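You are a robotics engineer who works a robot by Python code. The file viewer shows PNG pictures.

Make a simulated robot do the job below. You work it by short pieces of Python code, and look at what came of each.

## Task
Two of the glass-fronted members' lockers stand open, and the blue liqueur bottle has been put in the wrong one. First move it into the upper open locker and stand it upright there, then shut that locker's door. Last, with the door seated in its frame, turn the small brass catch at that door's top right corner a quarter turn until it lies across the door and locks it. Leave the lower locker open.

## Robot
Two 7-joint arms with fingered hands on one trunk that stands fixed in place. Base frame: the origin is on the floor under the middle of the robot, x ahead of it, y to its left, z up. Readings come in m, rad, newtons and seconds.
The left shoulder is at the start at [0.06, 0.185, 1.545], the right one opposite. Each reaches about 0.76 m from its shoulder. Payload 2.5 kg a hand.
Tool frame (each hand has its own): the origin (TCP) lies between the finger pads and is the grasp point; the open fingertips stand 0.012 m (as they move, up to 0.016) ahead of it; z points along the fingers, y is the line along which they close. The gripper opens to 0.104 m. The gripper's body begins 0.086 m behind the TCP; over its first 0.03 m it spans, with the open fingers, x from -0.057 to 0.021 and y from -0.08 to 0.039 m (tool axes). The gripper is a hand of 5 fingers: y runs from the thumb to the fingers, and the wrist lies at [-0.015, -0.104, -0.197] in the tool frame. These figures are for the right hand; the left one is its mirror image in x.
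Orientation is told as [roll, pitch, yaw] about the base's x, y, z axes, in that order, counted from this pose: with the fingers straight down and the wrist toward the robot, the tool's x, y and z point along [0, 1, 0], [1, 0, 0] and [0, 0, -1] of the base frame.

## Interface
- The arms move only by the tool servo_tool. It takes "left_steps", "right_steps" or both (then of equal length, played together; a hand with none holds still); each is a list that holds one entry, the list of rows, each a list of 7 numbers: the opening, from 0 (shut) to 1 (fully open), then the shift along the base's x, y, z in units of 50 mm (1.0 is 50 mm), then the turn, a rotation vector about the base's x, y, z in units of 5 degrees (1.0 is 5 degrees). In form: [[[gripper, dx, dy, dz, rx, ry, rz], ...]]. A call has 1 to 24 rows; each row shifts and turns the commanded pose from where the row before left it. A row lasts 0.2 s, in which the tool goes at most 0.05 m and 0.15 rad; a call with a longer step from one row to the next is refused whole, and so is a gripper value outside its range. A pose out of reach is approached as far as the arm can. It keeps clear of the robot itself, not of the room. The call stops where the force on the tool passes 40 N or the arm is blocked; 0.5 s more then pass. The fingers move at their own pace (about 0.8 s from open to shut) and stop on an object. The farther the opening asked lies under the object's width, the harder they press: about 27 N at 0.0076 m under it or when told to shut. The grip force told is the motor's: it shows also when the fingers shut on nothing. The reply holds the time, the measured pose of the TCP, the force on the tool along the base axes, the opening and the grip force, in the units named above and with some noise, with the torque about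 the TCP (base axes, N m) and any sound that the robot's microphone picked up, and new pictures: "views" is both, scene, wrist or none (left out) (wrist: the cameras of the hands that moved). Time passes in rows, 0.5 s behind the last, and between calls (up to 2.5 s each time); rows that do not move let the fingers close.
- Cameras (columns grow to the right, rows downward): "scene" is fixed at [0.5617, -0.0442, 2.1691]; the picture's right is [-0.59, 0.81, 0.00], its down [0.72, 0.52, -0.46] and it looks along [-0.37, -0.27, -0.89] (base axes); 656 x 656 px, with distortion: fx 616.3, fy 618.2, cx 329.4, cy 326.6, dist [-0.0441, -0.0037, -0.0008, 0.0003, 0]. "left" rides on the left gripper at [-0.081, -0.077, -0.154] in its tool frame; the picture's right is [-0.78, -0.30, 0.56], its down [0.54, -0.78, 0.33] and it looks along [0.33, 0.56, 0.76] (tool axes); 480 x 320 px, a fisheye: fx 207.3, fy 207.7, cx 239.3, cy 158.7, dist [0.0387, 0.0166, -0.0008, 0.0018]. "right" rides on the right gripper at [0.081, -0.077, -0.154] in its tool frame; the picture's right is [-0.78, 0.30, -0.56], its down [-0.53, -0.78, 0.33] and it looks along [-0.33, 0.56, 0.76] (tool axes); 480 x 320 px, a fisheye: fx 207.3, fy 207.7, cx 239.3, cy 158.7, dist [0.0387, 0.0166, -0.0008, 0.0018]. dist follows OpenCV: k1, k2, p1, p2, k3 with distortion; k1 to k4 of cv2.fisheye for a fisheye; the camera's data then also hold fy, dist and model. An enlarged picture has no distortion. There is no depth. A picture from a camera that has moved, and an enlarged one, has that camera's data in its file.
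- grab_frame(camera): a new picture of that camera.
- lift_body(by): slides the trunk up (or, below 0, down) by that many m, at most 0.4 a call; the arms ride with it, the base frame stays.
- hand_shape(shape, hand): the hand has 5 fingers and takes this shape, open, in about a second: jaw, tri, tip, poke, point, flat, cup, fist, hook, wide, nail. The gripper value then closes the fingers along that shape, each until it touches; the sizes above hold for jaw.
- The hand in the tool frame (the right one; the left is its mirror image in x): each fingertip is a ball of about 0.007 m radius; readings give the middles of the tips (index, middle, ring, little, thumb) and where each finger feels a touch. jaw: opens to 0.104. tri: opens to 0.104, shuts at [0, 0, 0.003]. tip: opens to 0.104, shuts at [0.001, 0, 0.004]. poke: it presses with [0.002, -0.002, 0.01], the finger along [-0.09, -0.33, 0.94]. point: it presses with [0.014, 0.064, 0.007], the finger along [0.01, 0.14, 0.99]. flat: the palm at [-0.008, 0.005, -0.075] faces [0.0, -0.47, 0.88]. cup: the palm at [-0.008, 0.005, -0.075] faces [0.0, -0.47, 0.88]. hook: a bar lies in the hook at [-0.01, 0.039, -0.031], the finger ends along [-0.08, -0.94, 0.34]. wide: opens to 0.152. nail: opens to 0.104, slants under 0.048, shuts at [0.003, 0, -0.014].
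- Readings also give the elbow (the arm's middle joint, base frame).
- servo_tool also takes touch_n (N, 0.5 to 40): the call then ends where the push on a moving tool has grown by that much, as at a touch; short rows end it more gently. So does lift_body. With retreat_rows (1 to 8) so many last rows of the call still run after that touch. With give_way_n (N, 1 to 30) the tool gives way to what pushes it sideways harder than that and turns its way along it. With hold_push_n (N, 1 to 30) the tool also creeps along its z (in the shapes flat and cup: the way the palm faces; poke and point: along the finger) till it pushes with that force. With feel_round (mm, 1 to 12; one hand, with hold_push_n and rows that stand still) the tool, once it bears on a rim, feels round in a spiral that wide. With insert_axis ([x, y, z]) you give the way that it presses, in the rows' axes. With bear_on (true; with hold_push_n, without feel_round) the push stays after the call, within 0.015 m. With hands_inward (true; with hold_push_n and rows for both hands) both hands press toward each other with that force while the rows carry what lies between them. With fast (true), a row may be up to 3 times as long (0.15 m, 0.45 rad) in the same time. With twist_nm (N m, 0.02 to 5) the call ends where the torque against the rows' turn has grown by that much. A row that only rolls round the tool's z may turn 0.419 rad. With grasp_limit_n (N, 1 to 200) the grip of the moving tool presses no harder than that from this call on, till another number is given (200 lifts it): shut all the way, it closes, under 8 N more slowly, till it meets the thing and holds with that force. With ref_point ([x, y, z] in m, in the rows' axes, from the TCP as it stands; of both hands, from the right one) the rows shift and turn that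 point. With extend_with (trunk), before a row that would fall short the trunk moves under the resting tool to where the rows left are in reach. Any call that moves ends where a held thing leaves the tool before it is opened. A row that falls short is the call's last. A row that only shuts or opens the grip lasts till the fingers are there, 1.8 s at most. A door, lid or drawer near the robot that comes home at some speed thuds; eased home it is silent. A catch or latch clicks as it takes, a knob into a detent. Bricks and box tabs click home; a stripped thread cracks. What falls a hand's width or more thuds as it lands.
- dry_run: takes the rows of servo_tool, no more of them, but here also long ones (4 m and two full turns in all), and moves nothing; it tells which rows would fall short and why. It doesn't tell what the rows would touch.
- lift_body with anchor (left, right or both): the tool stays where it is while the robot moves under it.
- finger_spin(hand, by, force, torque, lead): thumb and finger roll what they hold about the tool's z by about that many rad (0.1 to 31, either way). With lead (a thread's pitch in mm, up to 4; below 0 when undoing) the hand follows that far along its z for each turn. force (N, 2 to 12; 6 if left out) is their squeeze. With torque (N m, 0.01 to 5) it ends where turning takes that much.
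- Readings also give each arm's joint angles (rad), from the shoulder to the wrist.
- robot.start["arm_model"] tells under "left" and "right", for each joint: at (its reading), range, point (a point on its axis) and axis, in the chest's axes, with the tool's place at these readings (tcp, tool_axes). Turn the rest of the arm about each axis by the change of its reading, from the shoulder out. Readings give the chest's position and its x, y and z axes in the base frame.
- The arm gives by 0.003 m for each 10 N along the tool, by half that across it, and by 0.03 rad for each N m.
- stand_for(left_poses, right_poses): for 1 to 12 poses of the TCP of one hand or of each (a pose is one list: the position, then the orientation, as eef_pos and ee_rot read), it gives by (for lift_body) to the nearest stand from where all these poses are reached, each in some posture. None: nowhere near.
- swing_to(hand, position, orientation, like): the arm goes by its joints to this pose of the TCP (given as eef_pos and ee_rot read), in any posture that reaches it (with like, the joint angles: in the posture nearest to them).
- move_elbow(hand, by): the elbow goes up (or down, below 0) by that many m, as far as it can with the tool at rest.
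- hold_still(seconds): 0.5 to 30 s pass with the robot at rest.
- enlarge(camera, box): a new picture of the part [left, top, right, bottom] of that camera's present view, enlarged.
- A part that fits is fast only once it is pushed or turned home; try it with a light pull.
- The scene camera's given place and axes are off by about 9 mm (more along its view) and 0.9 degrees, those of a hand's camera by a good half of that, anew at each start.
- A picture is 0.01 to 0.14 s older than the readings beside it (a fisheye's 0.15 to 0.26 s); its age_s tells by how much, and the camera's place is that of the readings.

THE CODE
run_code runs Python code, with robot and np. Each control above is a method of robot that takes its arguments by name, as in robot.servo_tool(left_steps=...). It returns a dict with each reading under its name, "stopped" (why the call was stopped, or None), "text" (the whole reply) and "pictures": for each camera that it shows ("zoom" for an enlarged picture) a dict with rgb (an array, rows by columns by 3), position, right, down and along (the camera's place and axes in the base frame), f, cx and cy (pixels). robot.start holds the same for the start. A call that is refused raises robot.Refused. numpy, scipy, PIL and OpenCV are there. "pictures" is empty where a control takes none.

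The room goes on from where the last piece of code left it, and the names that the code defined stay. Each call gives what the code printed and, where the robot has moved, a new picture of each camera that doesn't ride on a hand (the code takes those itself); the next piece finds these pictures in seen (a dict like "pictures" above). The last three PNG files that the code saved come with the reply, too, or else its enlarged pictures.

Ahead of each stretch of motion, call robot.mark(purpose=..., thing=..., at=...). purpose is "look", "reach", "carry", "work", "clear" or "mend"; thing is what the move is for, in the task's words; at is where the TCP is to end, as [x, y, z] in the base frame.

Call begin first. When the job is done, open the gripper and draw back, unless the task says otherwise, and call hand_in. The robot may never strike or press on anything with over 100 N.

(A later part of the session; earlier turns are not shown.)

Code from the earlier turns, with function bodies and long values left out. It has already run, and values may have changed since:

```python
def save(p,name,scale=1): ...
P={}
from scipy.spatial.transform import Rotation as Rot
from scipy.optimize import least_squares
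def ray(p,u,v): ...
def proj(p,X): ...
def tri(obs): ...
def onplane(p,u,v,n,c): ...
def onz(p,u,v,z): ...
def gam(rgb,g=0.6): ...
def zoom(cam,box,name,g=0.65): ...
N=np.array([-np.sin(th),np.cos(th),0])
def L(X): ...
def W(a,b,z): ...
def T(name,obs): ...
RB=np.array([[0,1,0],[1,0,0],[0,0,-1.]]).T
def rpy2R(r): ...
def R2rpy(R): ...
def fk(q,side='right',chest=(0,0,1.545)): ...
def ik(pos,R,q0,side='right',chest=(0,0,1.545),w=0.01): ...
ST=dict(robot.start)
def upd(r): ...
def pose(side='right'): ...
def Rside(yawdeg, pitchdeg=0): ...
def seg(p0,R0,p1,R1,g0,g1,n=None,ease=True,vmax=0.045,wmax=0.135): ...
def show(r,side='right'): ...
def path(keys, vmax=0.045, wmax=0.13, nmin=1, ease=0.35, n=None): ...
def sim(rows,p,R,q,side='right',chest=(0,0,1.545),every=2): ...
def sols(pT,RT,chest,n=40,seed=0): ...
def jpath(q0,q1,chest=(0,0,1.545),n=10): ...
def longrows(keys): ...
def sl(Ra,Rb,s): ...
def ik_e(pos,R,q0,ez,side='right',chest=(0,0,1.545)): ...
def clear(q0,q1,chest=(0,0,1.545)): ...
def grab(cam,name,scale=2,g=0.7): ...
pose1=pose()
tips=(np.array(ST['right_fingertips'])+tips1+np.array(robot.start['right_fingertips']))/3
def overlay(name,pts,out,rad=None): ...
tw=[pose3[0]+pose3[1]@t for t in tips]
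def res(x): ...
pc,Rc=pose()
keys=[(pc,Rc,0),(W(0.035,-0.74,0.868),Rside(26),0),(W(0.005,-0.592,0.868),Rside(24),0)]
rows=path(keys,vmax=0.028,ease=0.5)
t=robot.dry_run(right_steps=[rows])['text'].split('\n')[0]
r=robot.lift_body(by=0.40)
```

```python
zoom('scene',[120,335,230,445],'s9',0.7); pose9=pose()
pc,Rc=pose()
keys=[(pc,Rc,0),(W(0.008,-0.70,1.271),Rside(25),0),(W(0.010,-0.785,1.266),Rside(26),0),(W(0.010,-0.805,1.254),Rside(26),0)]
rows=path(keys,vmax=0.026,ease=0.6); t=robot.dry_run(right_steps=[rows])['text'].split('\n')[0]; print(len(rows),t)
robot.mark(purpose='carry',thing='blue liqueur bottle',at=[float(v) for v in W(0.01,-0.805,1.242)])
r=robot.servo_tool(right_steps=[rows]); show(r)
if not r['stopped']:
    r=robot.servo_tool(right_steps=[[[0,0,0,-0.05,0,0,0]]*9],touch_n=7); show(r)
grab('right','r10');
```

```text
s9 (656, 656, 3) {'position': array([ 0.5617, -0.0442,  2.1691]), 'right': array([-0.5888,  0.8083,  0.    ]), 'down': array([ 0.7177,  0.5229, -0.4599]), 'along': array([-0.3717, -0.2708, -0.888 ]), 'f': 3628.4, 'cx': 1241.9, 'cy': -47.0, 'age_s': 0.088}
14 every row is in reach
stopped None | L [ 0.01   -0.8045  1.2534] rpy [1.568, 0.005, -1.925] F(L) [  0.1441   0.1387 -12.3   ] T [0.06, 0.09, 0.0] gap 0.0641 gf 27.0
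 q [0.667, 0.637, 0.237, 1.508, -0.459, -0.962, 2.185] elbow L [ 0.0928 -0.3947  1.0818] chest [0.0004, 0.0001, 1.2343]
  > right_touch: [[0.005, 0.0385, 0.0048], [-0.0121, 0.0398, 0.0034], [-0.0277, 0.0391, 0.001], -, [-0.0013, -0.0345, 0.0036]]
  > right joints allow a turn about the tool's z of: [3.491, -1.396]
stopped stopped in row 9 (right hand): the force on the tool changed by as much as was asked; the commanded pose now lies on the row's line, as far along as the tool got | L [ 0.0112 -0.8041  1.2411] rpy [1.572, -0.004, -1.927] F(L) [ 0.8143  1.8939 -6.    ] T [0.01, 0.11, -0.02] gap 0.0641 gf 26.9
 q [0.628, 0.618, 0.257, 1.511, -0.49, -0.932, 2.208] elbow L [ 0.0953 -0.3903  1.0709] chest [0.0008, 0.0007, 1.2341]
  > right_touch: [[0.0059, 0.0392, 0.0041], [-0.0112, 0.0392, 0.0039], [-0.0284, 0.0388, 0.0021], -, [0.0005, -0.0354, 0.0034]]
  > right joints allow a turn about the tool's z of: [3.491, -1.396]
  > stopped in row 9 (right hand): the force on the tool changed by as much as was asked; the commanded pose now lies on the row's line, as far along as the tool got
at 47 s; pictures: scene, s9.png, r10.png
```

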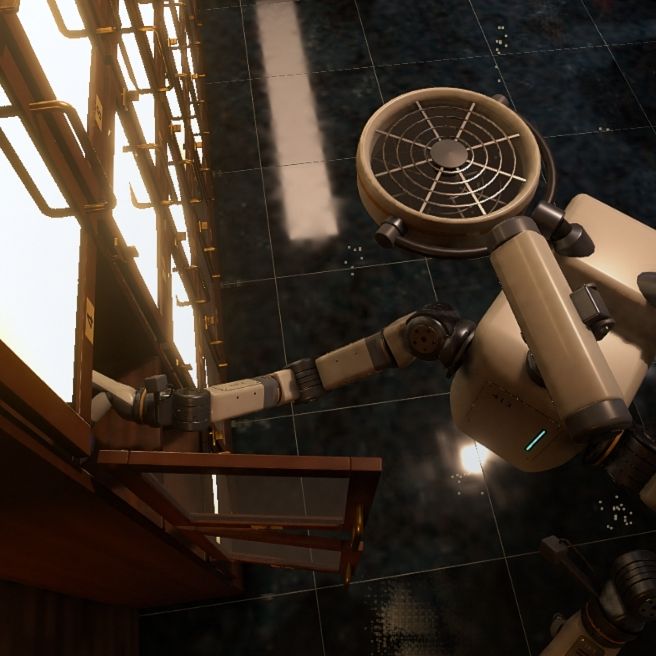

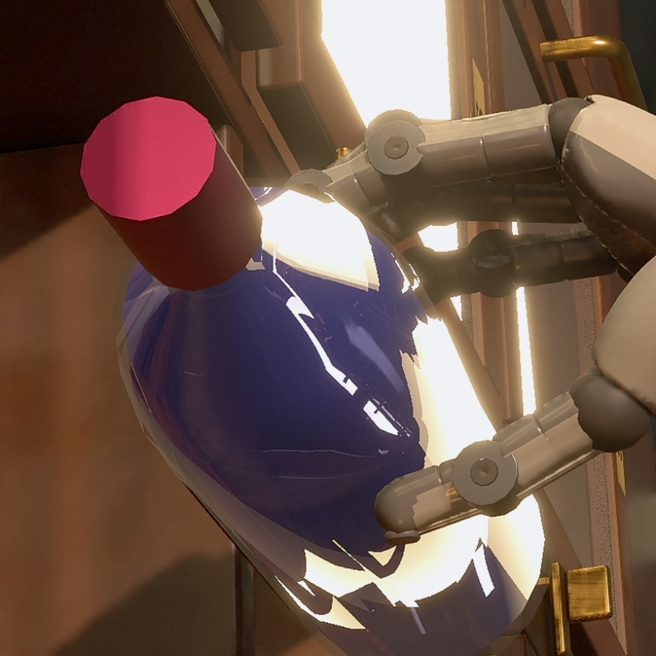

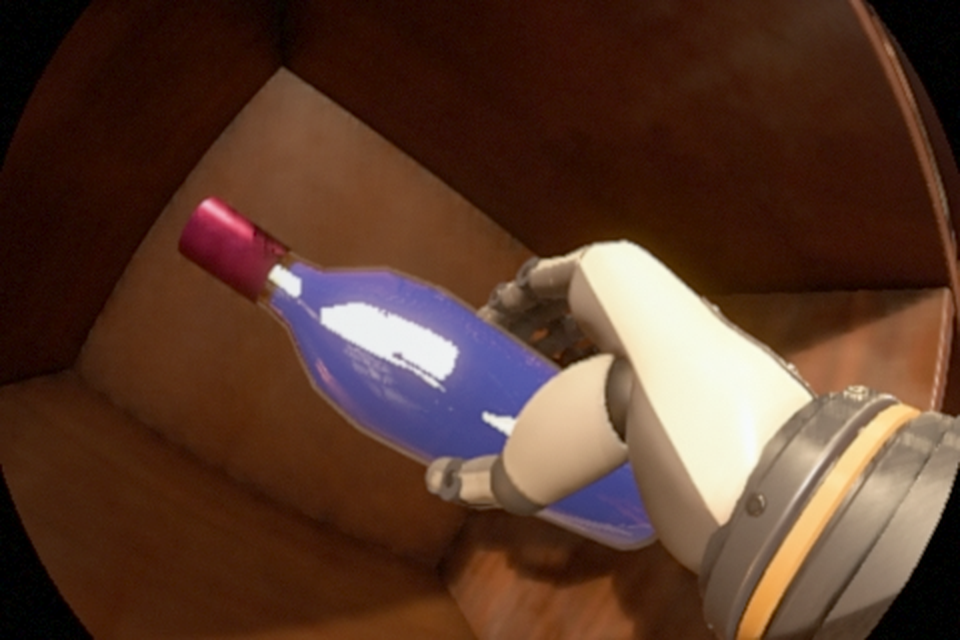

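```python
CAMT=np.array([0.081,-0.077,-0.154])
def corr(p,x):
    q=dict(p); A=np.array([p['right'],p['down'],p['along']]).T
    A2=A@Rot.from_rotvec(x[:3]).as_matrix()
    q['position']=np.array(p['position'])+A@x[3:6]; q['right'],q['down'],q['along']=A2.T; return q
def camof(n): 
    if n.startswith(('zl','left','l')): return 2
    if n.startswith(('zr','r')): return 0
    return 1
OBS={
'captop':[('r2_b',61,142),('r3_b',53,90),('r4_b',64.5,96),('r5',99.5,109.5)],
'capbot':[('r2_b',132.5,192.5),('r3_b',116.5,135),('r4_b',140.5,145),('r5_b',87,85)],
'wingT':[('r1_catch',243,232),('z4',378,295),('zr_260',157,213)],
'wingB':[('r1_catch',327,318),('z4',425,392),('zr_260',109,207)],
'barT':[('r1_catch',126,219),('z4',186,243),('zr_260',234,186)],
'shUR':[('r2_sh',335,73),('zr3',343,377),('z2',300,372),('s1_hand',155,417)],
'shUL':[('r2_sh',116,402),('zr3',246,58),('z5',220,414)],
'lwingT':[('r2_sh',432,111),('s1_hand',331,461)],
'shLR':[('z5',342,84),('zr3',200,366),('zl3',317,332),('r3_fr',190,320)],
'shLL':[('z5',362,524),('zr3',140,142),('r3_fl',60,321)],
'freeO':[('z1',620,284),('zr1',102,79)],
'freeI':[('z1',620,259),('zr1',101,93)],
'hingeO':[('z1',80,270),('zr1',396,134)],
'hingeI':[('z1',83,246),('zr1',394,143),('r1',104,246),('zl5',245,239)],
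'jointI':[('z1',561,257),('zr1',157,100),('left0',348.5,165)],
'backTR':[('r3',136,50),('r4',122,56.5),('r5',103,17.5),('r7',124,35),('r8',151.5,84)],
'lhingeI':[('z5',270,410),('zr3',217,77),('r2',151,272)],
}
tips9=np.array([-0.0008,-0.0391,0.0043])
FIX=[('s1_hand',104,222,pose1[0]+pose1[1]@tips[0]),('s1_hand',378,562,pose1[0]+pose1[1]@tips[4]),('s9',400,505,pose9[0]+pose9[1]@tips9),
     ('s9',148,158,pose9[0]+pose9[1]@np.array([0.1455,0.003,0.012])),
     ('r3_i',113,227,tw[0]),('r3_i',201,295,tw[1]),('r3_i',304,347,tw[2]),('r3_t',184,260,tw[4])]
names=list(OBS); X0=np.array([tri([(P[n],u,v) for n,u,v in OBS[k]])[0] for k in names])
def angres(p,u,v,X):
    o,d=ray(p,u,v); e=(X-o); e/=np.linalg.norm(e); return np.cross(e,d)
def ba(x,verbose=False):
    C=x[:18].reshape(3,6); Xs=x[18:].reshape(-1,3); out=[]
    cache={}
    def cp(n):
        if n not in cache: cache[n]=corr(P[n],C[camof(n)])
        return cache[n]
    for k,X in zip(names,Xs):
        for n,u,v in OBS[k]:
            sg=np.hypot(1.5/P[n]['f'],0.0025 if camof(n)!=1 else 0.001)
            e=angres(cp(n),u,v,X); out+=list(e/sg)
            if verbose and np.linalg.norm(e/sg)>2: print('  big',k,n,np.linalg.norm(e/sg).round(1))
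    for n,u,v,X in FIX:
        sg=0.002 if camof(n)==1 else 0.004
        e=angres(cp(n),u,v,X); out+=list(e/sg)
        if verbose: print('  fix',n,np.linalg.norm(e/sg).round(1))
    D=dict(zip(names,Xs))
    out+=list((D['wingT']-D['wingB'])[:2]/0.001)+[(D['shUR'][2]-D['shUL'][2])/0.002,(D['shLR'][2]-D['shLL'][2])/0.002,(D['freeO'][2]-D['hingeO'][2])/0.002,(D['freeI'][2]-D['hingeI'][2])/0.002]
    out+=list((D['shUR']-D['shLR'])[:2]/0.002)+list((D['shUL']-D['shLL'])[:2]/0.002)+list((D['wingT']-D['lwingT'])[:2]/0.002)
    for c,(sr,stt) in zip(C,[(0.006,0.003),(0.011,0.006),(0.006,0.003)]): out+=list(c[:3]/sr)+list(c[3:]/stt)
    return np.array(out)
s=least_squares(ba,np.r_[np.zeros(18),X0.ravel()],loss='soft_l1',x_scale=0.01); ba(s.x,True)
CC=s.x[:18].reshape(3,6); print(np.degrees(CC[:,:3]),CC[:,3:]); PT=dict(zip(names,s.x[18:].reshape(-1,3)))
for k in names: print(k,L(PT[k]))
def C_(n): return corr(P[n],CC[camof(n)])
```

```text
big hingeI zr1 2.2
  big lhingeI zr3 2.0
  fix s1_hand 0.5
  fix s1_hand 0.4
  fix s9 0.8
  fix s9 1.7
  fix r3_i 0.4
  fix r3_i 0.1
  fix r3_i 1.1
  fix r3_t 0.4
[[ 0.5461  0.0956 -0.0414]
 [ 0.6227 -0.0208 -0.402 ]
 [ 0.0409 -0.2854 -0.08  ]] [[ 0.0002  0.0008 -0.0002]
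 [ 0.0077  0.001   0.0328]
 [-0.0001 -0.0009  0.0016]]
captop [ 0.0717 -0.9397  0.9864]
capbot [ 0.0707 -0.937   0.9429]
wingT [ 0.1773 -0.6175  1.4246]
wingB [ 0.1774 -0.6176  1.4022]
barT [ 0.1765 -0.6382  1.4404]
shUR [ 0.1656 -0.6618  1.0999]
shUL [-0.1469 -0.6585  1.0995]
lwingT [ 0.1755 -0.6168  1.0285]
shLR [ 0.166  -0.6613  0.6984]
shLL [-0.1486 -0.6583  0.6993]
freeO [-0.1949 -0.3303  1.4761]
freeI [-0.1806 -0.328   1.4763]
hingeO [-0.1466 -0.6385  1.4762]
hingeI [-0.1328 -0.6367  1.4761]
jointI [-0.1758 -0.362   1.4789]
backTR [ 0.1608 -0.989   1.0764]
lhingeI [-0.1412 -0.6392  1.0753]
at 47 s; pictures: none, as the robot has not moved
```

```python
H=np.array([-0.147,-0.639]); th0=np.radians(98.9)
def dpt(r,thd,off=0,z=0):
    t=np.radians(thd); return W(H[0]+r*np.cos(t)-off*np.sin(t),H[1]+r*np.sin(t)+off*np.cos(t),z)
no=dpt(0,98.9,1)-dpt(0,98.9); dd=dpt(1,98.9)-dpt(0,98.9); H3=dpt(0,0)
def ondoor(n,u,v,off=0):
    X=onplane(C_(n),u,v,no,H3@no+off); return np.array([(X-H3)@dd,X[2]])
for nm,uv,off in [('handle top foot',(577,347),0),('handle top bend',(578,398),0.035),('handle bot bend',(568,434),0.035),('handle bot foot',(566,393),0),('glass corner top free',(558,296),0),('glass corner top hinge',(158,287),0),('bottom free',(584,398),0),('glass bottom free',(547,386),0)]:
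    print(nm,ondoor('z1',*uv,off))
for nm,uv in [('h7 top foot',(752,27)),('h7 bot foot',(812,135))]: print(nm,L(onplane(C_('r1'),uv[0]/2,uv[1]/2,N,-0.645)))
for nm,uv in [('h7 top',(733,40)),('h7 bot',(796,134))]: print(nm,L(onplane(C_('r1'),uv[0]/2,uv[1]/2,N,-0.61)))
print('door7 corners',[L(onplane(C_('r1'),u/2,v/2,N,-0.643)) for u,v in [(523,47),(556,73),(767,305)]])
def Rleft(head,pitch):
    # palm-down hand, heading in deg (base), tool z pitched below horizontal
    return Rot.from_euler('yz',[-(90-pitch),head],degrees=True).as_matrix()@RB
TIP=np.array([0.006,0.0585,0.003])
ql=np.array(ST['left_joint angles']); ch=(0,0,1.48)
for r_,thd,head,pit in [(0.25,99,-90,50),(0.25,80,-90,50),(0.25,60,-88,45),(0.25,45,-85,42),(0.24,35,-82,40),(0.23,30,-80,39),(0.22,25,-80,39),(0.2,20,-78,39)]:
    R=Rleft(head,pit); p=dpt(r_,thd,0.007,1.458)-R@TIP
    ql,e1,e2=ik(p,R,ql,'left',ch); pts=fk(ql,'left',ch)[2]
    print(thd,ql.round(2),round(e1,3),round(e2,2),'tcp',p.round(3),'elb',pts[3].round(2),'wr',pts[5].round(2))
```

```text
handle top foot [0.2952 1.307 ]
handle top bend [0.2958 1.3099]
handle bot bend [0.2954 1.1432]
handle bot foot [0.2942 1.1266]
glass corner top free [0.2775 1.4468]
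glass corner top hinge [0.037  1.4437]
bottom free [0.3104 1.1052]
glass bottom free [0.2776 1.1561]
h7 top foot [ 0.4622 -0.645   1.3124]
h7 bot foot [ 0.4446 -0.645   1.1714]
h7 top [ 0.3642 -0.61    1.3466]
h7 bot [ 0.3631 -0.61    1.2371]
door7 corners [array([ 0.2235, -0.643 ,  1.4678]), array([ 0.2253, -0.643 ,  1.4388]), array([ 0.2295, -0.643 ,  1.1406])]
99 [ 2.12  0.5  -2.21  1.75 -2.49 -0.56 -1.95] 0.0 0.0 tcp [ 0.406 -0.103  1.423] elb [0.27 0.3  1.6 ] wr [0.42 0.1  1.51]
80 [ 2.03  0.45 -1.98  1.95 -2.41 -0.23 -2.03] 0.0 0.0 tcp [ 0.345 -0.159  1.423] elb [0.29 0.29 1.58] wr [0.36 0.05 1.51]
60 [ 1.64  0.26 -1.62  1.97 -2.63  0.19 -2.02] 0.0 0.0 tcp [ 0.303 -0.239  1.419] elb [0.33 0.23 1.5 ] wr [ 0.31 -0.03  1.48]
45 [ 1.47  0.01 -1.52  1.83 -2.79  0.37 -2.  ] 0.0 0.0 tcp [ 0.29  -0.306  1.417] elb [0.33 0.17 1.45] wr [ 0.29 -0.09  1.47]
35 [ 1.37 -0.15 -1.48  1.65 -2.84  0.4  -2.07] 0.0 0.0 tcp [ 0.299 -0.35   1.415] elb [0.32 0.12 1.43] wr [ 0.28 -0.13  1.46]
30 [ 1.3  -0.23 -1.43  1.55 -2.84  0.4  -2.17] 0.0 0.0 tcp [ 0.311 -0.369  1.414] elb [0.31 0.1  1.41] wr [ 0.29 -0.15  1.46]
25 [ 1.34 -0.28 -1.45  1.42 -2.81  0.32 -2.17] 0.0 0.0 tcp [ 0.326 -0.386  1.414] elb [0.31 0.09 1.42] wr [ 0.3  -0.17  1.46]
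20 [ 1.36 -0.32 -1.45  1.3  -2.79  0.28 -2.17] 0.0 0.0 tcp [ 0.349 -0.396  1.414] elb [0.3  0.08 1.43] wr [ 0.32 -0.18  1.46]
at 47 s; pictures: none, as the robot has not moved
```

```python
pl,Rl=pose('left'); dzc=ST['chest position'][2]-1.52
def lkey(r_,thd,head,pit,off=0.007,z=1.459,dz=0,g=1):
    R=Rleft(head,pit); return (dpt(r_,thd,off,z+dz)-R@TIP,R,g)
base=[(pl,Rl,1),lkey(0.25,99,-90,52,0.06,dz=dzc),lkey(0.25,80,-90,50,dz=dzc),lkey(0.24,60,-86,48,dz=dzc),lkey(0.23,45,-82,46,dz=dzc),lkey(0.22,32,-78,45,dz=dzc)]
for end in [(0.22,25,-77,45),(0.2,20,-75,45),(0.18,15,-73,44),(0.16,10,-70,43),(0.13,5,-68,43),(0.1,0,-68,43)]:
    print(end,robot.dry_run(left_steps=[longrows(base+[lkey(*end,dz=dzc)])])['text'].split('\n')[0])
q=np.array([-0.342,-0.03,0.454,2.349,-0.747,-0.66,2.342]); ch=(0,0,1.52)
def Rcatch(yaw,pit,roll): return Rot.from_rotvec(N*np.radians(roll)).as_matrix()@Rside(yaw,pit)
for lab,p,R in [('wait',W(0.235,-0.55,1.41),Rside(10,-5)),('push0',W(0.17,-0.53,1.41),Rside(0,-5)),('push1',W(0.17,-0.63,1.41),Rside(-5,0)),('pinch',W(0.177,-0.622,1.413),Rcatch(0,0,0)),('45',W(0.177,-0.622,1.413),Rcatch(0,0,45)),('90',W(0.177,-0.622,1.413),Rcatch(0,0,90)),('back',W(0.177,-0.53,1.413),Rcatch(0,0,90))]:
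    q,e1,e2=ik(p,R,q,chest=ch); pts=fk(q,chest=ch)[2]; print(lab,q.round(2),round(e1,3),round(e2,2),'elb',L(pts[3]).round(2),pts[3].round(2),'wr',L(pts[5]).round(2))
print(Rcatch(0,0,90))
```

```text
(0.22, 25, -77, 45) left hand would fall short: row 1, 2, 5, 6 (row 1: joint 7 at its end (1 is at the shoulder); short by 0.103 m and 0.611 rad; the last pose is in reach with the trunk moved by -0.1 m; with extend_with the robot looks for a place from which the rows are in reach)
(0.2, 20, -75, 45) left hand would fall short: row 1, 2, 5, 6 (row 1: joint 7 at its end (1 is at the shoulder); short by 0.103 m and 0.611 rad; the last pose is in reach with the trunk moved by -0.1 m; with extend_with the robot looks for a place from which the rows are in reach)
(0.18, 15, -73, 44) left hand would fall short: row 1, 2, 5, 6 (row 1: joint 7 at its end (1 is at the shoulder); short by 0.103 m and 0.611 rad; the last pose is in reach with the trunk moved by -0.1 m; with extend_with the robot looks for a place from which the rows are in reach)
(0.16, 10, -70, 43) left hand would fall short: row 1, 2, 5, 6 (row 1: joint 7 at its end (1 is at the shoulder); short by 0.103 m and 0.611 rad; the last pose is in reach with the trunk moved by 0.05 m; with extend_with the robot looks for a place from which the rows are in reach)
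(0.13, 5, -68, 43) left hand would fall short: row 1, 2, 5, 6 (row 1: joint 7 at its end (1 is at the shoulder); short by 0.103 m and 0.611 rad; the last pose is in reach with the trunk moved by 0.05 m; with extend_with the robot looks for a place from which the rows are in reach)
(0.1, 0, -68, 43) left hand would fall short: row 1, 2, 5, 6 (row 1: joint 7 at its end (1 is at the shoulder); short by 0.103 m and 0.611 rad; another posture of the arm reaches the last pose; with extend_with the robot looks for a place from which the rows are in reach)
wait [-0.5  -0.03  0.99  2.38 -0.6  -0.66  2.5 ] 0.0 0.0 elb [ 0.18 -0.1   1.28] [-0.06 -0.19  1.28] wr [ 0.17 -0.34  1.38]
push0 [-0.23 -0.26  0.69  2.46 -1.14 -0.81  2.48] 0.0 0.0 elb [ 0.08 -0.1   1.26] [ 0.01 -0.13  1.26] wr [ 0.07 -0.33  1.38]
push1 [ 0.14  0.01  0.71  2.1  -1.12 -0.96  2.32] 0.0 0.0 elb [ 0.06 -0.22  1.25] [ 0.11 -0.2   1.25] wr [ 0.05 -0.44  1.39]
pinch [ 0.04  0.04  0.75  2.19 -0.93 -0.93  2.25] 0.0 0.0 elb [ 0.08 -0.21  1.25] [ 0.08 -0.21  1.25] wr [ 0.07 -0.42  1.4 ]
45 [-0.33  0.24  0.67  2.02 -1.49 -0.77  2.49] 0.0 0.0 elb [ 0.19 -0.18  1.27] [-0.01 -0.26  1.27] wr [ 0.11 -0.42  1.33]
90 [-0.7   0.5   0.7   1.88 -1.91 -0.78  2.55] 0.0 0.0 elb [ 0.28 -0.18  1.33] [-0.08 -0.33  1.33] wr [ 0.19 -0.42  1.31]
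back [-0.96  0.27  0.68  2.16 -1.99 -0.88  2.57] 0.0 0.0 elb [ 0.29 -0.1   1.36] [-0.14 -0.27  1.36] wr [ 0.19 -0.33  1.31]
[[ 0.7206  0.      0.6934]
 [ 0.6934  0.     -0.7206]
 [-0.      1.      0.    ]]
at 47 s; pictures: scene
```

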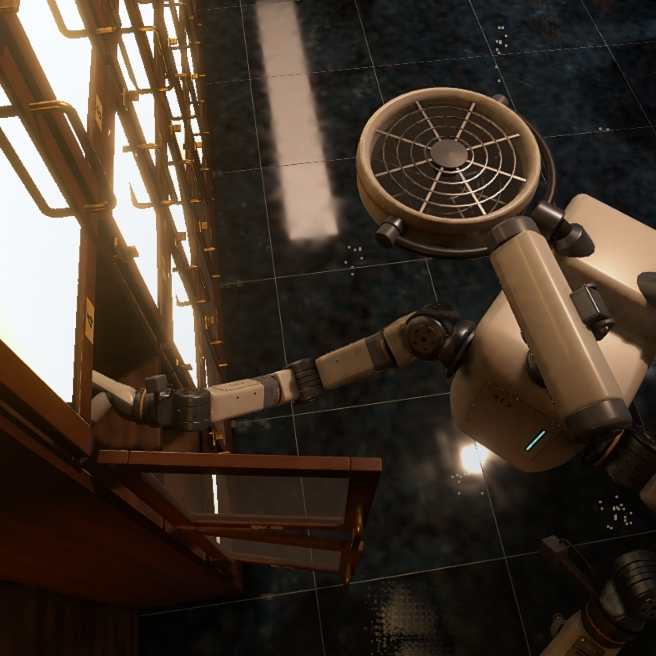

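```python
TIP=np.array([-0.014,0.063,0.0])
def simk(keys,q,side,chest,sub=4):
    for k0,k1 in zip(keys[:-1],keys[1:]):
        for s_ in np.arange(1,sub+1)/sub:
            p=k0[0]+(k1[0]-k0[0])*s_; R=sl(k0[1],k1[1],s_); q,e1,e2=ik(p,R,q,side,chest)
        pts=fk(q,side,chest)[2]; print('    ',q.round(2),round(e1,3),round(e2,2),'elb',pts[3].round(2),'wr',pts[5].round(2))
    return q
chn=(0,0,ST['chest position'][2])
for chz in [1.50]:
  dzc=ST['chest position'][2]-chz
  for sched in [[(-35,65),(-40,60),(-52,53),(-60,48),(-66,44),(-70,42)],[(-45,45),(-48,45),(-55,44),(-62,43),(-66,42),(-70,42)],[(-60,35),(-60,35),(-62,36),(-65,38),(-68,40),(-70,42)]]:
    ks=[(pl,Rl,1),lkey(0.265,99,*sched[0],0.05,dz=dzc)]+[lkey(r_,t_,*s_,dz=dzc) for (r_,t_),s_ in zip([(0.26,80),(0.25,60),(0.235,45),(0.22,32),(0.2,20)],sched[1:])]
    print(chz,sched,robot.dry_run(left_steps=[longrows(ks)])['text'].split('\n')[0])
    simk(ks,np.array(ST['left_joint angles']),'left',chn)
```

```text
1.5 [(-35, 65), (-40, 60), (-52, 53), (-60, 48), (-66, 44), (-70, 42)] left hand would fall short: row 4, 5, 6 (row 4: joint 5 at its end (1 is at the shoulder); short by 0.021 m and 0.052 rad; the last pose is in reach with the trunk moved by -0.1 m; with extend_with the robot looks for a place from which the rows are in reach)
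     [ 2.02  0.53 -1.69  2.29 -2.31  1.08 -1.64] 0.0 0.0 elb [0.28 0.3  1.34] wr [0.26 0.05 1.3 ]
     [ 2.02  0.11 -1.61  2.35 -2.44  1.38 -1.32] 0.0 0.0 elb [0.3  0.19 1.35] wr [ 0.18 -0.02  1.28]
     [ 1.94 -0.08 -1.69  2.19 -2.72  1.23 -1.31] 0.0 0.0 elb [0.31 0.14 1.33] wr [ 0.18 -0.07  1.25]
     [ 1.95 -0.2  -1.76  1.93 -2.84  0.97 -1.28] 0.003 0.04 elb [0.3  0.11 1.33] wr [ 0.21 -0.11  1.24]
     [ 0.94 -0.32 -1.17  1.63 -2.84  0.81 -2.62] 0.004 0.06 elb [0.27 0.08 1.09] wr [ 0.27 -0.15  1.22]
     [ 1.07 -0.38 -1.24  1.35 -2.82  0.53 -2.54] 0.0 0.0 elb [0.28 0.07 1.12] wr [ 0.3  -0.18  1.2 ]
1.5 [(-45, 45), (-48, 45), (-55, 44), (-62, 43), (-66, 42), (-70, 42)] left hand would fall short: row 2, 3, 4, 5, 6 (row 2: joint 5, 7 at its end (1 is at the shoulder); short by 0.087 m and 0.035 rad; the last pose is in reach with the trunk moved by -0.1 m; with extend_with the robot looks for a place from which the rows are in reach)
     [ 0.92  0.6  -1.01  2.37 -2.84  0.95 -2.29] 0.0 0.0 elb [0.25 0.32 1.1 ] wr [0.28 0.09 1.21]
     [ 2.49 -0.11 -2.07  2.43 -2.84  1.25 -0.59] 0.007 0.08 elb [0.23 0.14 1.44] wr [ 0.18 -0.    1.23]
     [ 2.62 -0.38 -2.02  2.21 -2.84  1.14 -0.42] 0.006 0.07 elb [0.19 0.07 1.44] wr [ 0.17 -0.07  1.22]
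     [ 1.39 -0.12 -1.44  1.9  -2.84  0.95 -1.98] 0.009 0.12 elb [0.32 0.13 1.19] wr [ 0.24 -0.11  1.24]
     [ 0.73 -0.38 -1.05  1.63 -2.84  0.78 -2.9 ] 0.005 0.07 elb [0.23 0.07 1.06] wr [ 0.27 -0.14  1.2 ]
     [ 1.07 -0.38 -1.24  1.35 -2.82  0.53 -2.54] 0.0 0.0 elb [0.28 0.07 1.12] wr [ 0.3  -0.18  1.2 ]
1.5 [(-60, 35), (-60, 35), (-62, 36), (-65, 38), (-68, 40), (-70, 42)] left hand would fall short: row 3, 4, 5, 6 (row 3: joint 5, 7 at its end (1 is at the shoulder); short by 0.067 m and 0.017 rad; the last pose is in reach with the trunk moved by -0.1 m; with extend_with the robot looks for a place from which the rows are in reach)
     [ 0.98  0.78 -1.16  2.14 -2.84  0.25 -2.25] 0.0 0.0 elb [0.23 0.36 1.13] wr [0.33 0.12 1.17]
     [ 0.37  0.16 -0.86  2.35 -2.84  0.82 -2.95] 0.0 0.0 elb [0.17 0.21 0.99] wr [0.24 0.04 1.17]
     [ 0.45 -0.07 -0.98  2.15 -2.84  0.84 -2.98] 0.008 0.1 elb [0.19 0.15 1.  ] wr [ 0.24 -0.03  1.18]
     [ 0.56 -0.24 -1.03  1.89 -2.84  0.8  -2.98] 0.006 0.09 elb [0.21 0.1  1.02] wr [ 0.26 -0.09  1.19]
     [ 0.67 -0.38 -1.04  1.63 -2.84  0.72 -2.97] 0.003 0.04 elb [0.22 0.07 1.05] wr [ 0.27 -0.14  1.19]
     [ 1.07 -0.38 -1.24  1.35 -2.82  0.53 -2.54] 0.0 0.0 elb [0.28 0.07 1.12] wr [ 0.3  -0.18  1.2 ]
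at 47 s; pictures: scene
```

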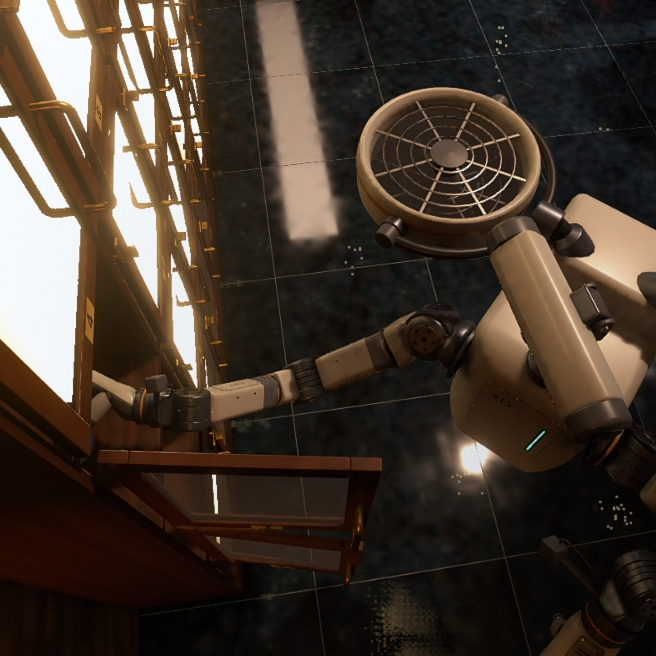

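```python
c37,s37=0.7987,0.6017
RFLAT=np.array([[0,1,0],[s37,0,c37],[c37,0,-s37]]).T
def Rl3(psi,phi,sup): return Rot.from_euler('xyz',[-sup,phi,psi],degrees=True).as_matrix()@RFLAT
def lkey(r_,thd,o,off=0.007,z=1.459,dz=0,g=1):
    R=Rl3(*o); return (dpt(r_,thd,off,z+dz)-R@TIP,R,g)
for chz in [1.50]:
  dzc=ST['chest position'][2]-chz
  for sched in [[(-60,25,50),(-68,22,50),(-75,20,50),(-78,18,50),(-78,15,50),(-75,12,50)],[(-55,25,70),(-65,22,70),(-75,20,70),(-78,18,70),(-78,15,70),(-75,12,70)],[(-55,35,35),(-62,32,35),(-70,28,35),(-75,24,35),(-77,20,35),(-75,15,35)]]:
    ks=[(pl,Rl,1),lkey(0.275,99,sched[0],0.05,dz=dzc)]+[lkey(r_,t_,s_,dz=dzc) for (r_,t_),s_ in zip([(0.265,80),(0.25,60),(0.23,45),(0.21,32),(0.19,20)],sched[1:])]
    print(chz,sched,robot.dry_run(left_steps=[longrows(ks)])['text'].split('\n')[0])
    simk(ks,np.array(ST['left_joint angles']),'left',chn)
```

```text
1.5 [(-60, 25, 50), (-68, 22, 50), (-75, 20, 50), (-78, 18, 50), (-78, 15, 50), (-75, 12, 50)] left hand would fall short: row 5, 6 (row 5: the arm would meet the other arm; short by 0.035 m and 0.017 rad; the last pose is in reach with the trunk moved by 0.1 m; with extend_with the robot looks for a place from which the rows are in reach)
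     [ 1.76  0.81 -1.61  2.24 -2.07  0.57 -1.52] 0.0 0.0 elb [0.26 0.37 1.27] wr [0.32 0.11 1.27]
     [ 1.62  0.49 -1.49  2.35 -2.43  0.79 -1.19] 0.0 0.0 elb [0.31 0.29 1.25] wr [0.25 0.04 1.26]
     [ 1.58  0.18 -1.51  2.13 -2.51  0.74 -1.19] 0.0 0.0 elb [0.33 0.21 1.24] wr [ 0.25 -0.04  1.25]
     [ 1.57 -0.02 -1.54  1.84 -2.5   0.61 -1.26] 0.0 0.0 elb [0.33 0.16 1.23] wr [ 0.27 -0.1   1.24]
     [ 1.53 -0.18 -1.56  1.57 -2.53  0.48 -1.3 ] 0.0 0.0 elb [0.32 0.12 1.22] wr [ 0.3  -0.14  1.23]
     [ 1.47 -0.31 -1.55  1.33 -2.61  0.41 -1.31] 0.0 0.0 elb [0.31 0.08 1.21] wr [ 0.31 -0.18  1.22]
1.5 [(-55, 25, 70), (-65, 22, 70), (-75, 20, 70), (-78, 18, 70), (-78, 15, 70), (-75, 12, 70)] left hand would fall short: row 5, 6 (row 5: the arm would meet the other arm; short by 0.038 m and 0.035 rad; the last pose is in reach with the trunk moved by -0.15 m; with extend_with the robot looks for a place from which the rows are in reach)
     [ 1.71  0.76 -1.54  2.33 -2.28  0.75 -0.92] 0.0 0.0 elb [0.27 0.36 1.26] wr [0.29 0.1  1.27]
     [ 1.62  0.41 -1.49  2.39 -2.52  0.93 -0.71] 0.0 0.0 elb [0.31 0.28 1.25] wr [0.23 0.03 1.26]
     [ 1.6   0.15 -1.52  2.15 -2.54  0.77 -0.78] 0.0 0.0 elb [0.33 0.21 1.24] wr [ 0.24 -0.04  1.25]
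     [ 1.58 -0.04 -1.55  1.87 -2.55  0.63 -0.84] 0.0 0.0 elb [0.33 0.15 1.24] wr [ 0.26 -0.1   1.24]
     [ 1.54 -0.19 -1.57  1.6  -2.58  0.5  -0.88] 0.0 0.0 elb [0.32 0.11 1.23] wr [ 0.28 -0.14  1.23]
     [ 1.48 -0.32 -1.56  1.36 -2.66  0.43 -0.88] 0.0 0.0 elb [0.31 0.08 1.21] wr [ 0.3  -0.18  1.22]
1.5 [(-55, 35, 35), (-62, 32, 35), (-70, 28, 35), (-75, 24, 35), (-77, 20, 35), (-75, 15, 35)] left hand would fall short: row 5, 6 (row 5: the arm would meet the other arm; short by 0.035 m and 0.052 rad; the last pose is in reach with the trunk moved by -0.1 m; with extend_with the robot looks for a place from which the rows are in reach)
     [ 1.96  0.71 -1.64  2.17 -1.82  0.75 -1.78] 0.0 0.0 elb [0.26 0.35 1.31] wr [0.31 0.09 1.32]
     [ 1.92  0.4  -1.55  2.28 -2.13  0.87 -1.35] 0.0 0.0 elb [0.3  0.27 1.32] wr [0.24 0.02 1.31]
     [ 1.85  0.12 -1.56  2.08 -2.28  0.8  -1.34] 0.0 0.0 elb [0.32 0.2  1.31] wr [ 0.24 -0.05  1.29]
     [ 1.78 -0.05 -1.6   1.81 -2.32  0.62 -1.44] 0.0 0.0 elb [0.32 0.15 1.29] wr [ 0.27 -0.1   1.27]
     [ 1.73 -0.19 -1.64  1.54 -2.33  0.44 -1.53] 0.0 0.0 elb [0.32 0.11 1.28] wr [ 0.3  -0.15  1.25]
     [ 1.62 -0.31 -1.63  1.3  -2.45  0.36 -1.53] 0.0 0.0 elb [0.31 0.08 1.25] wr [ 0.32 -0.18  1.23]
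at 47 s; pictures: scene
```

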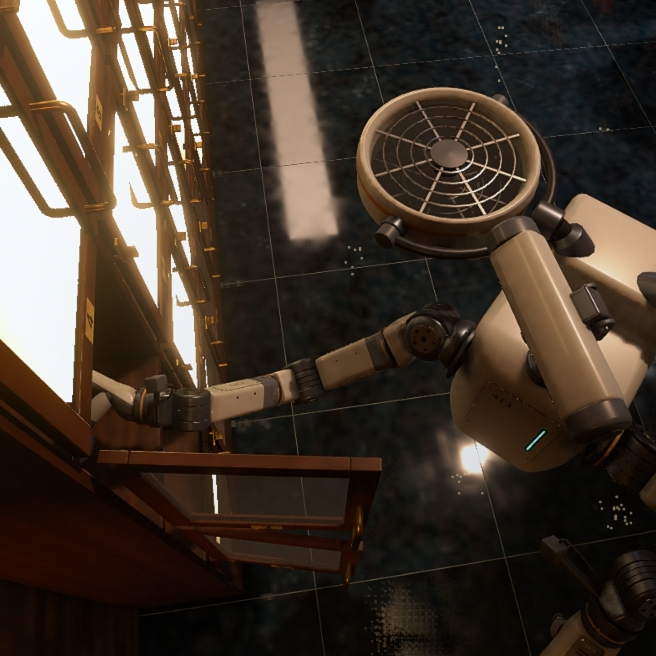

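```python
pc,Rc=pose()
pc2=pc+[0,0,-0.0015]
pW=W(0.235,-0.548,1.125)
keys=[(pc2,Rc,1),(W(0.028,-0.72,1.238),Rside(25),1),(W(0.055,-0.605,1.195),Rside(22),0.8),(W(0.13,-0.562,1.135),Rside(15),0.6),(pW,Rside(10,-5),0.55)]
rows0=[[0.3,0,0,-0.03,0,0,0],[0.78,0,0,0,0,0,0],[0.95,0,0,0,0,0,0],[1,0,0,0,0,0,0]]
rows=rows0+path(keys,vmax=0.034,ease=0.45); t=robot.dry_run(right_steps=[rows])['text'].split('\n')[0]; print(len(rows),t)
sim(rows,pc,Rc,np.array(ST['right_joint angles']),chest=(0,0,1.234));
```

```text
23 every row is in reach
1 [ 0.63  0.62  0.26  1.5  -0.49 -0.93  2.21] 0.0 0.0 tcp [ 0.01 -0.8   1.24] elb [ 0.09 -0.39  1.07] wr [ 0.   -0.58  1.22] cam [ 0.01 -0.63  1.32] idx [ 0.07 -0.84  1.25]
3 [ 0.63  0.62  0.26  1.5  -0.49 -0.93  2.21] 0.0 0.0 tcp [ 0.01 -0.8   1.24] elb [ 0.09 -0.39  1.07] wr [ 0.   -0.58  1.22] cam [ 0.01 -0.63  1.32] idx [ 0.07 -0.84  1.25]
5 [ 0.59  0.61  0.27  1.58 -0.48 -0.97  2.2 ] 0.0 0.0 tcp [ 0.01 -0.79  1.24] elb [ 0.1  -0.39  1.06] wr [ 0.   -0.57  1.22] cam [ 0.01 -0.62  1.32] idx [ 0.07 -0.83  1.25]
7 [ 0.5   0.6   0.32  1.74 -0.46 -1.05  2.17] 0.0 0.0 tcp [ 0.02 -0.76  1.24] elb [ 0.11 -0.37  1.05] wr [ 0.01 -0.54  1.22] cam [ 0.02 -0.59  1.32] idx [ 0.08 -0.8   1.25]
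9 [ 0.38  0.56  0.37  1.94 -0.45 -1.15  2.13] 0.0 0.0 tcp [ 0.03 -0.72  1.24] elb [ 0.12 -0.35  1.03] wr [ 0.02 -0.5   1.22] cam [ 0.02 -0.55  1.32] idx [ 0.08 -0.76  1.24]
11 [ 0.25  0.49  0.4   2.17 -0.49 -1.25  2.11] 0.0 0.0 tcp [ 0.03 -0.67  1.23] elb [ 0.12 -0.32  1.01] wr [ 0.02 -0.45  1.21] cam [ 0.03 -0.5   1.31] idx [ 0.09 -0.71  1.23]
13 [ 0.05  0.38  0.43  2.39 -0.58 -1.28  2.13] 0.0 0.0 tcp [ 0.05 -0.62  1.2 ] elb [ 0.14 -0.27  0.99] wr [ 0.03 -0.39  1.19] cam [ 0.03 -0.44  1.28] idx [ 0.1  -0.65  1.21]
15 [-0.2   0.24  0.52  2.49 -0.66 -1.16  2.24] 0.0 0.0 tcp [ 0.09 -0.58  1.17] elb [ 0.16 -0.2   0.98] wr [ 0.05 -0.36  1.15] cam [ 0.06 -0.41  1.25] idx [ 0.15 -0.61  1.17]
17 [-0.38  0.11  0.62  2.49 -0.73 -1.01  2.38] 0.002 0.01 tcp [ 0.13 -0.56  1.13] elb [ 0.17 -0.15  0.98] wr [ 0.08 -0.35  1.12] cam [ 0.1  -0.39  1.22] idx [ 0.19 -0.59  1.14]
19 [-0.51  0.05  0.76  2.48 -0.71 -0.88  2.5 ] 0.0 0.0 tcp [ 0.17 -0.55  1.13] elb [ 0.19 -0.11  0.99] wr [ 0.12 -0.34  1.1 ] cam [ 0.13 -0.38  1.2 ] idx [ 0.24 -0.57  1.14]
21 [-0.56  0.03  0.87  2.44 -0.68 -0.78  2.58] 0.0 0.0 tcp [ 0.21 -0.55  1.13] elb [ 0.2 -0.1  1. ] wr [ 0.14 -0.34  1.1 ] cam [ 0.16 -0.38  1.2 ] idx [ 0.27 -0.57  1.13]
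23 [-0.59  0.03  0.94  2.39 -0.66 -0.72  2.63] 0.0 0.0 tcp [ 0.24 -0.55  1.12] elb [ 0.2  -0.09  1.  ] wr [ 0.17 -0.34  1.09] cam [ 0.19 -0.38  1.19] idx [ 0.3  -0.57  1.13]
at 47 s; pictures: scene
```

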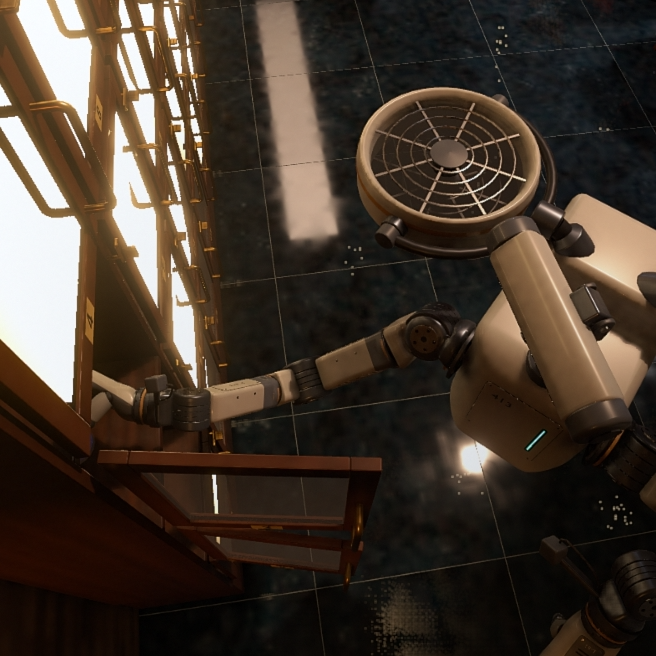

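```python
robot.mark(purpose='clear',thing='blue liqueur bottle',at=[float(v) for v in pW])
r=robot.servo_tool(right_steps=[rows0]); show(r)
grab('right','r11')
if not r['stopped'] and r['right_finger_gap']>0.098 and 'right_touch' not in r['text']:
    r=robot.servo_tool(right_steps=[rows[4:]]); show(r)
    grab('right','r12')
```

```text
stopped None | L [ 0.0107 -0.804   1.2379] rpy [1.569, 0.0, -1.925] F(L) [-0.915   0.2297  0.3   ] T [-0.01, 0.01, 0.01] gap 0.1015 gf 0.0
 q [0.63, 0.613, 0.258, 1.499, -0.494, -0.922, 2.215] elbow L [ 0.092  -0.3893  1.0684] chest [0.0005, 0.0012, 1.2342]
  > left_mean force: [0.09, 0.15, -0.22]
  > right_mean force: [-0.13, -0.02, 0.15]
  > right joints allow a turn about the tool's z of: [3.491, -1.396]
stopped None | L [ 0.2344 -0.5495  1.1219] rpy [1.657, -0.013, -2.193] F(L) [ 1.1284 -0.1631 -0.3   ] T [0.03, 0.0, 0.02] gap 0.0579 gf 0.0
 q [-0.707, 0.113, 0.881, 2.382, -0.744, -0.799, 2.817] elbow L [ 0.2357 -0.0934  1.0232] chest [-0.0001, 0.0004, 1.2365]
  > right joints allow a turn about the tool's z of: [0.524, -0.349]
at 54 s; pictures: scene, r11.png, r12.png
```

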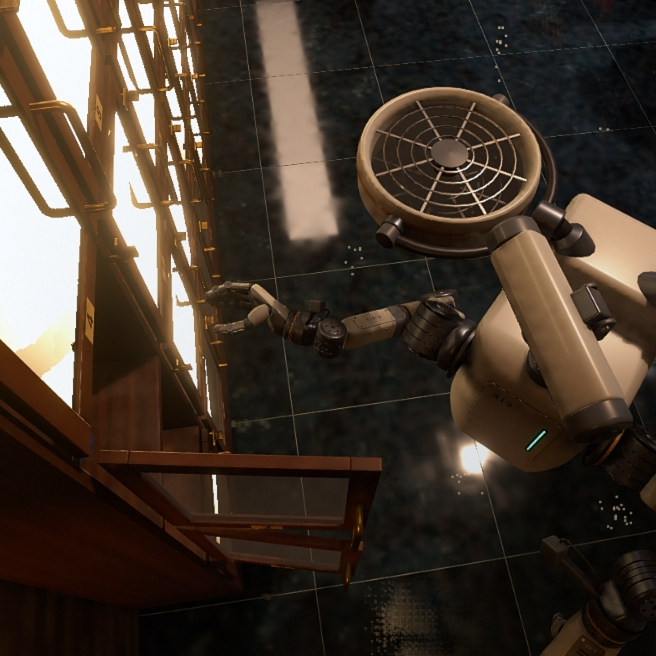

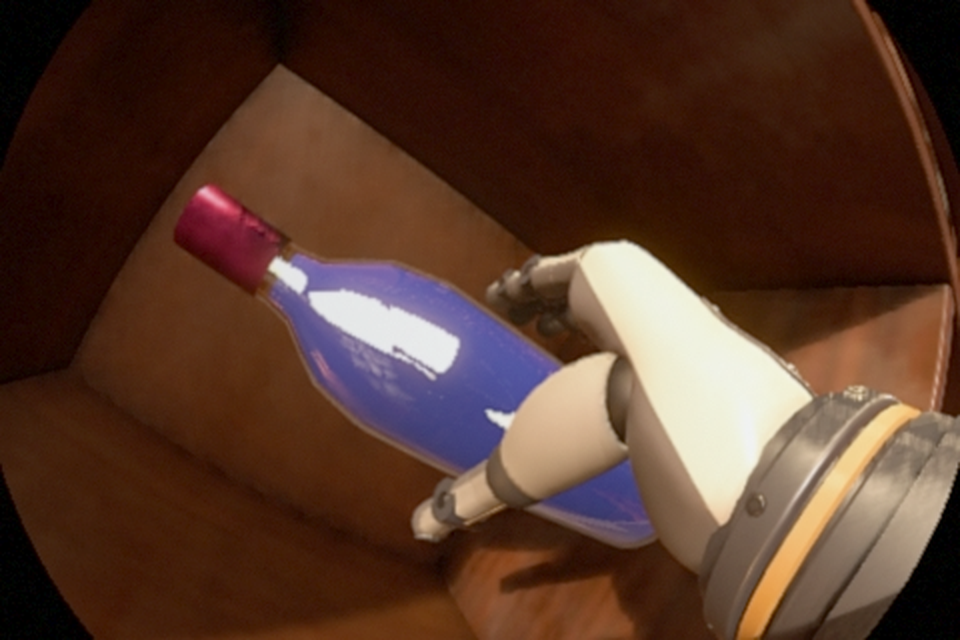

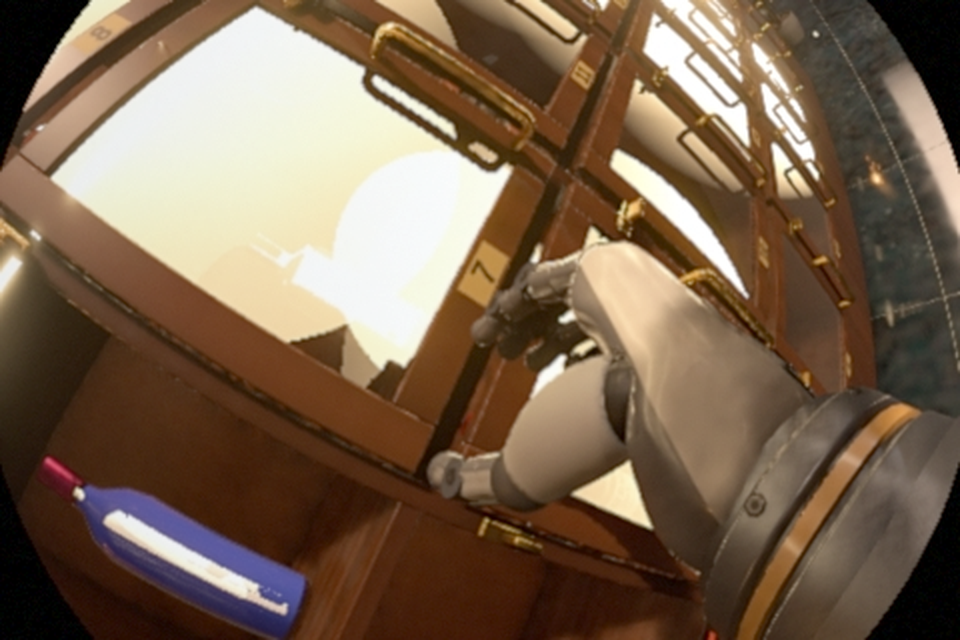

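```python
zoom('right',[225,240,285,300],'r12_lc',0.8)
robot.mark(purpose='reach',thing="upper locker's door",at=[float(v) for v in lkey(0.275,99,(-60,25,50),0.03)[0]])
r=robot.lift_body(by=0.285); show(r); show(r,'left')
grab('right','r13')
```

```text
r12_lc (480, 480, 3) {'position': array([ 0.1271, -0.399 ,  1.1888]), 'right': array([-0.5765,  0.0338, -0.8164]), 'down': array([ 0.7542,  0.4062, -0.5159]), 'along': array([ 0.3143, -0.9132, -0.2597]), 'f': 1231.2, 'cx': 129.3, 'cy': -505.3, 'age_s': 0.199}
stopped None | L [ 0.2349 -0.5491  1.4082] rpy [1.657, -0.013, -2.194] F(L) [0.571  0.2719 0.4   ] T [0.03, 0.06, 0.0] gap 0.0579 gf 0.1
 q [-0.702, 0.115, 0.887, 2.388, -0.73, -0.805, 2.801] elbow L [ 0.2321 -0.0953  1.3056] chest [-0.0004, -0.0022, 1.5173]
stopped None | L [-0.4124 -0.1208  1.4718] rpy [0.0, 0.0, -0.002] F(L) [ 0.0693 -0.0721  0.    ] T [0.01, 0.01, -0.04] gap 0.1038 gf 0.1
 q [2.323, 1.192, -1.728, 2.243, -1.576, 1.501, -2.094] elbow L [-0.404   0.2063  1.5969] chest [-0.0004, -0.0022, 1.5173]
at 58 s; pictures: scene, r12_lc.png, r13.png
```

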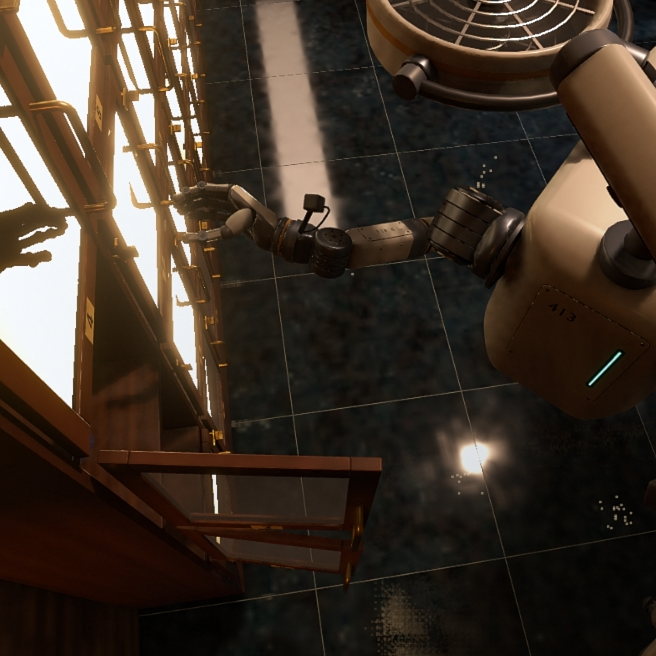

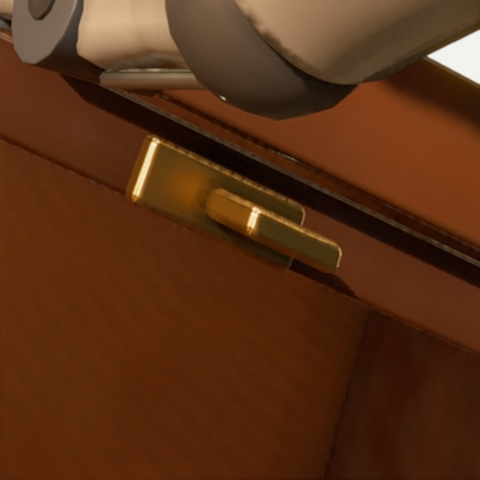

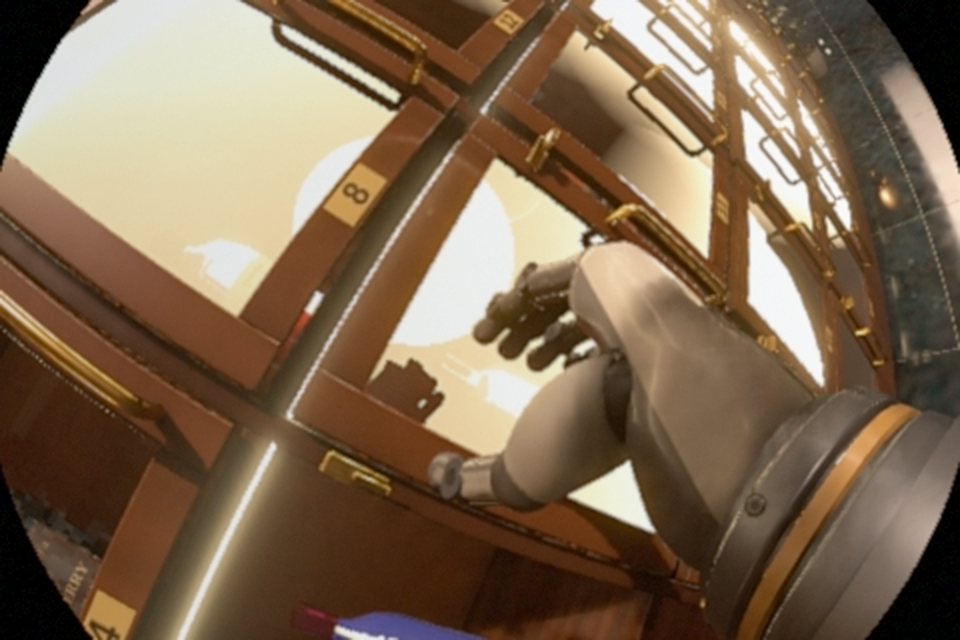

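```python
zoom('right',[150,210,210,270],'r13_c',0.8)
zoom('right',[245,50,305,110],'r13_n',0.8)
zoom('scene',[160,170,270,280],'s13',0.7); pose13=pose(); tips13=np.array(ST['right_fingertips'])
pl,Rl=pose('left')
sched=[(-60,25,50),(-68,22,50),(-75,20,50),(-78,18,50),(-78,15,50),(-75,12,50)]
for end in [(0.19,20),(0.18,16),(0.16,12)]:
    ks=[(pl,Rl,1),lkey(0.275,99,sched[0],0.05)]+[lkey(r_,t_,s_) for (r_,t_),s_ in zip([(0.265,80),(0.25,60),(0.23,45),(0.21,32),end],sched[1:])]
    print(end,robot.dry_run(left_steps=[longrows(ks)])['text'].split('\n')[0])
```

```text
r13_c (480, 480, 3) {'position': array([ 0.1277, -0.3994,  1.4739]), 'right': array([-0.5741,  0.0374, -0.818 ]), 'down': array([ 0.7578,  0.4024, -0.5136]), 'along': array([ 0.3099, -0.9147, -0.2593]), 'f': 1301.2, 'cx': 659.2, 'cy': -329.3, 'age_s': 0.19}
r13_n (480, 480, 3) {'position': array([ 0.1277, -0.3994,  1.4739]), 'right': array([-0.5741,  0.0374, -0.818 ]), 'down': array([ 0.7578,  0.4024, -0.5136]), 'along': array([ 0.3099, -0.9147, -0.2593]), 'f': 1372.8, 'cx': -23.8, 'cy': 807.0, 'age_s': 0.19}
s13 (656, 656, 3) {'position': array([ 0.5617, -0.0442,  2.1691]), 'right': array([-0.5888,  0.8083,  0.    ]), 'down': array([ 0.7177,  0.5229, -0.4599]), 'along': array([-0.3717, -0.2708, -0.888 ]), 'f': 3639.4, 'cx': 1006.7, 'cy': 928.8, 'age_s': 0.054}
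(0.19, 20) every row is in reach
(0.18, 16) every row is in reach
(0.16, 12) every row is in reach
at 58 s; pictures: scene, r13_c.png, r13_n.png, s13.png
```

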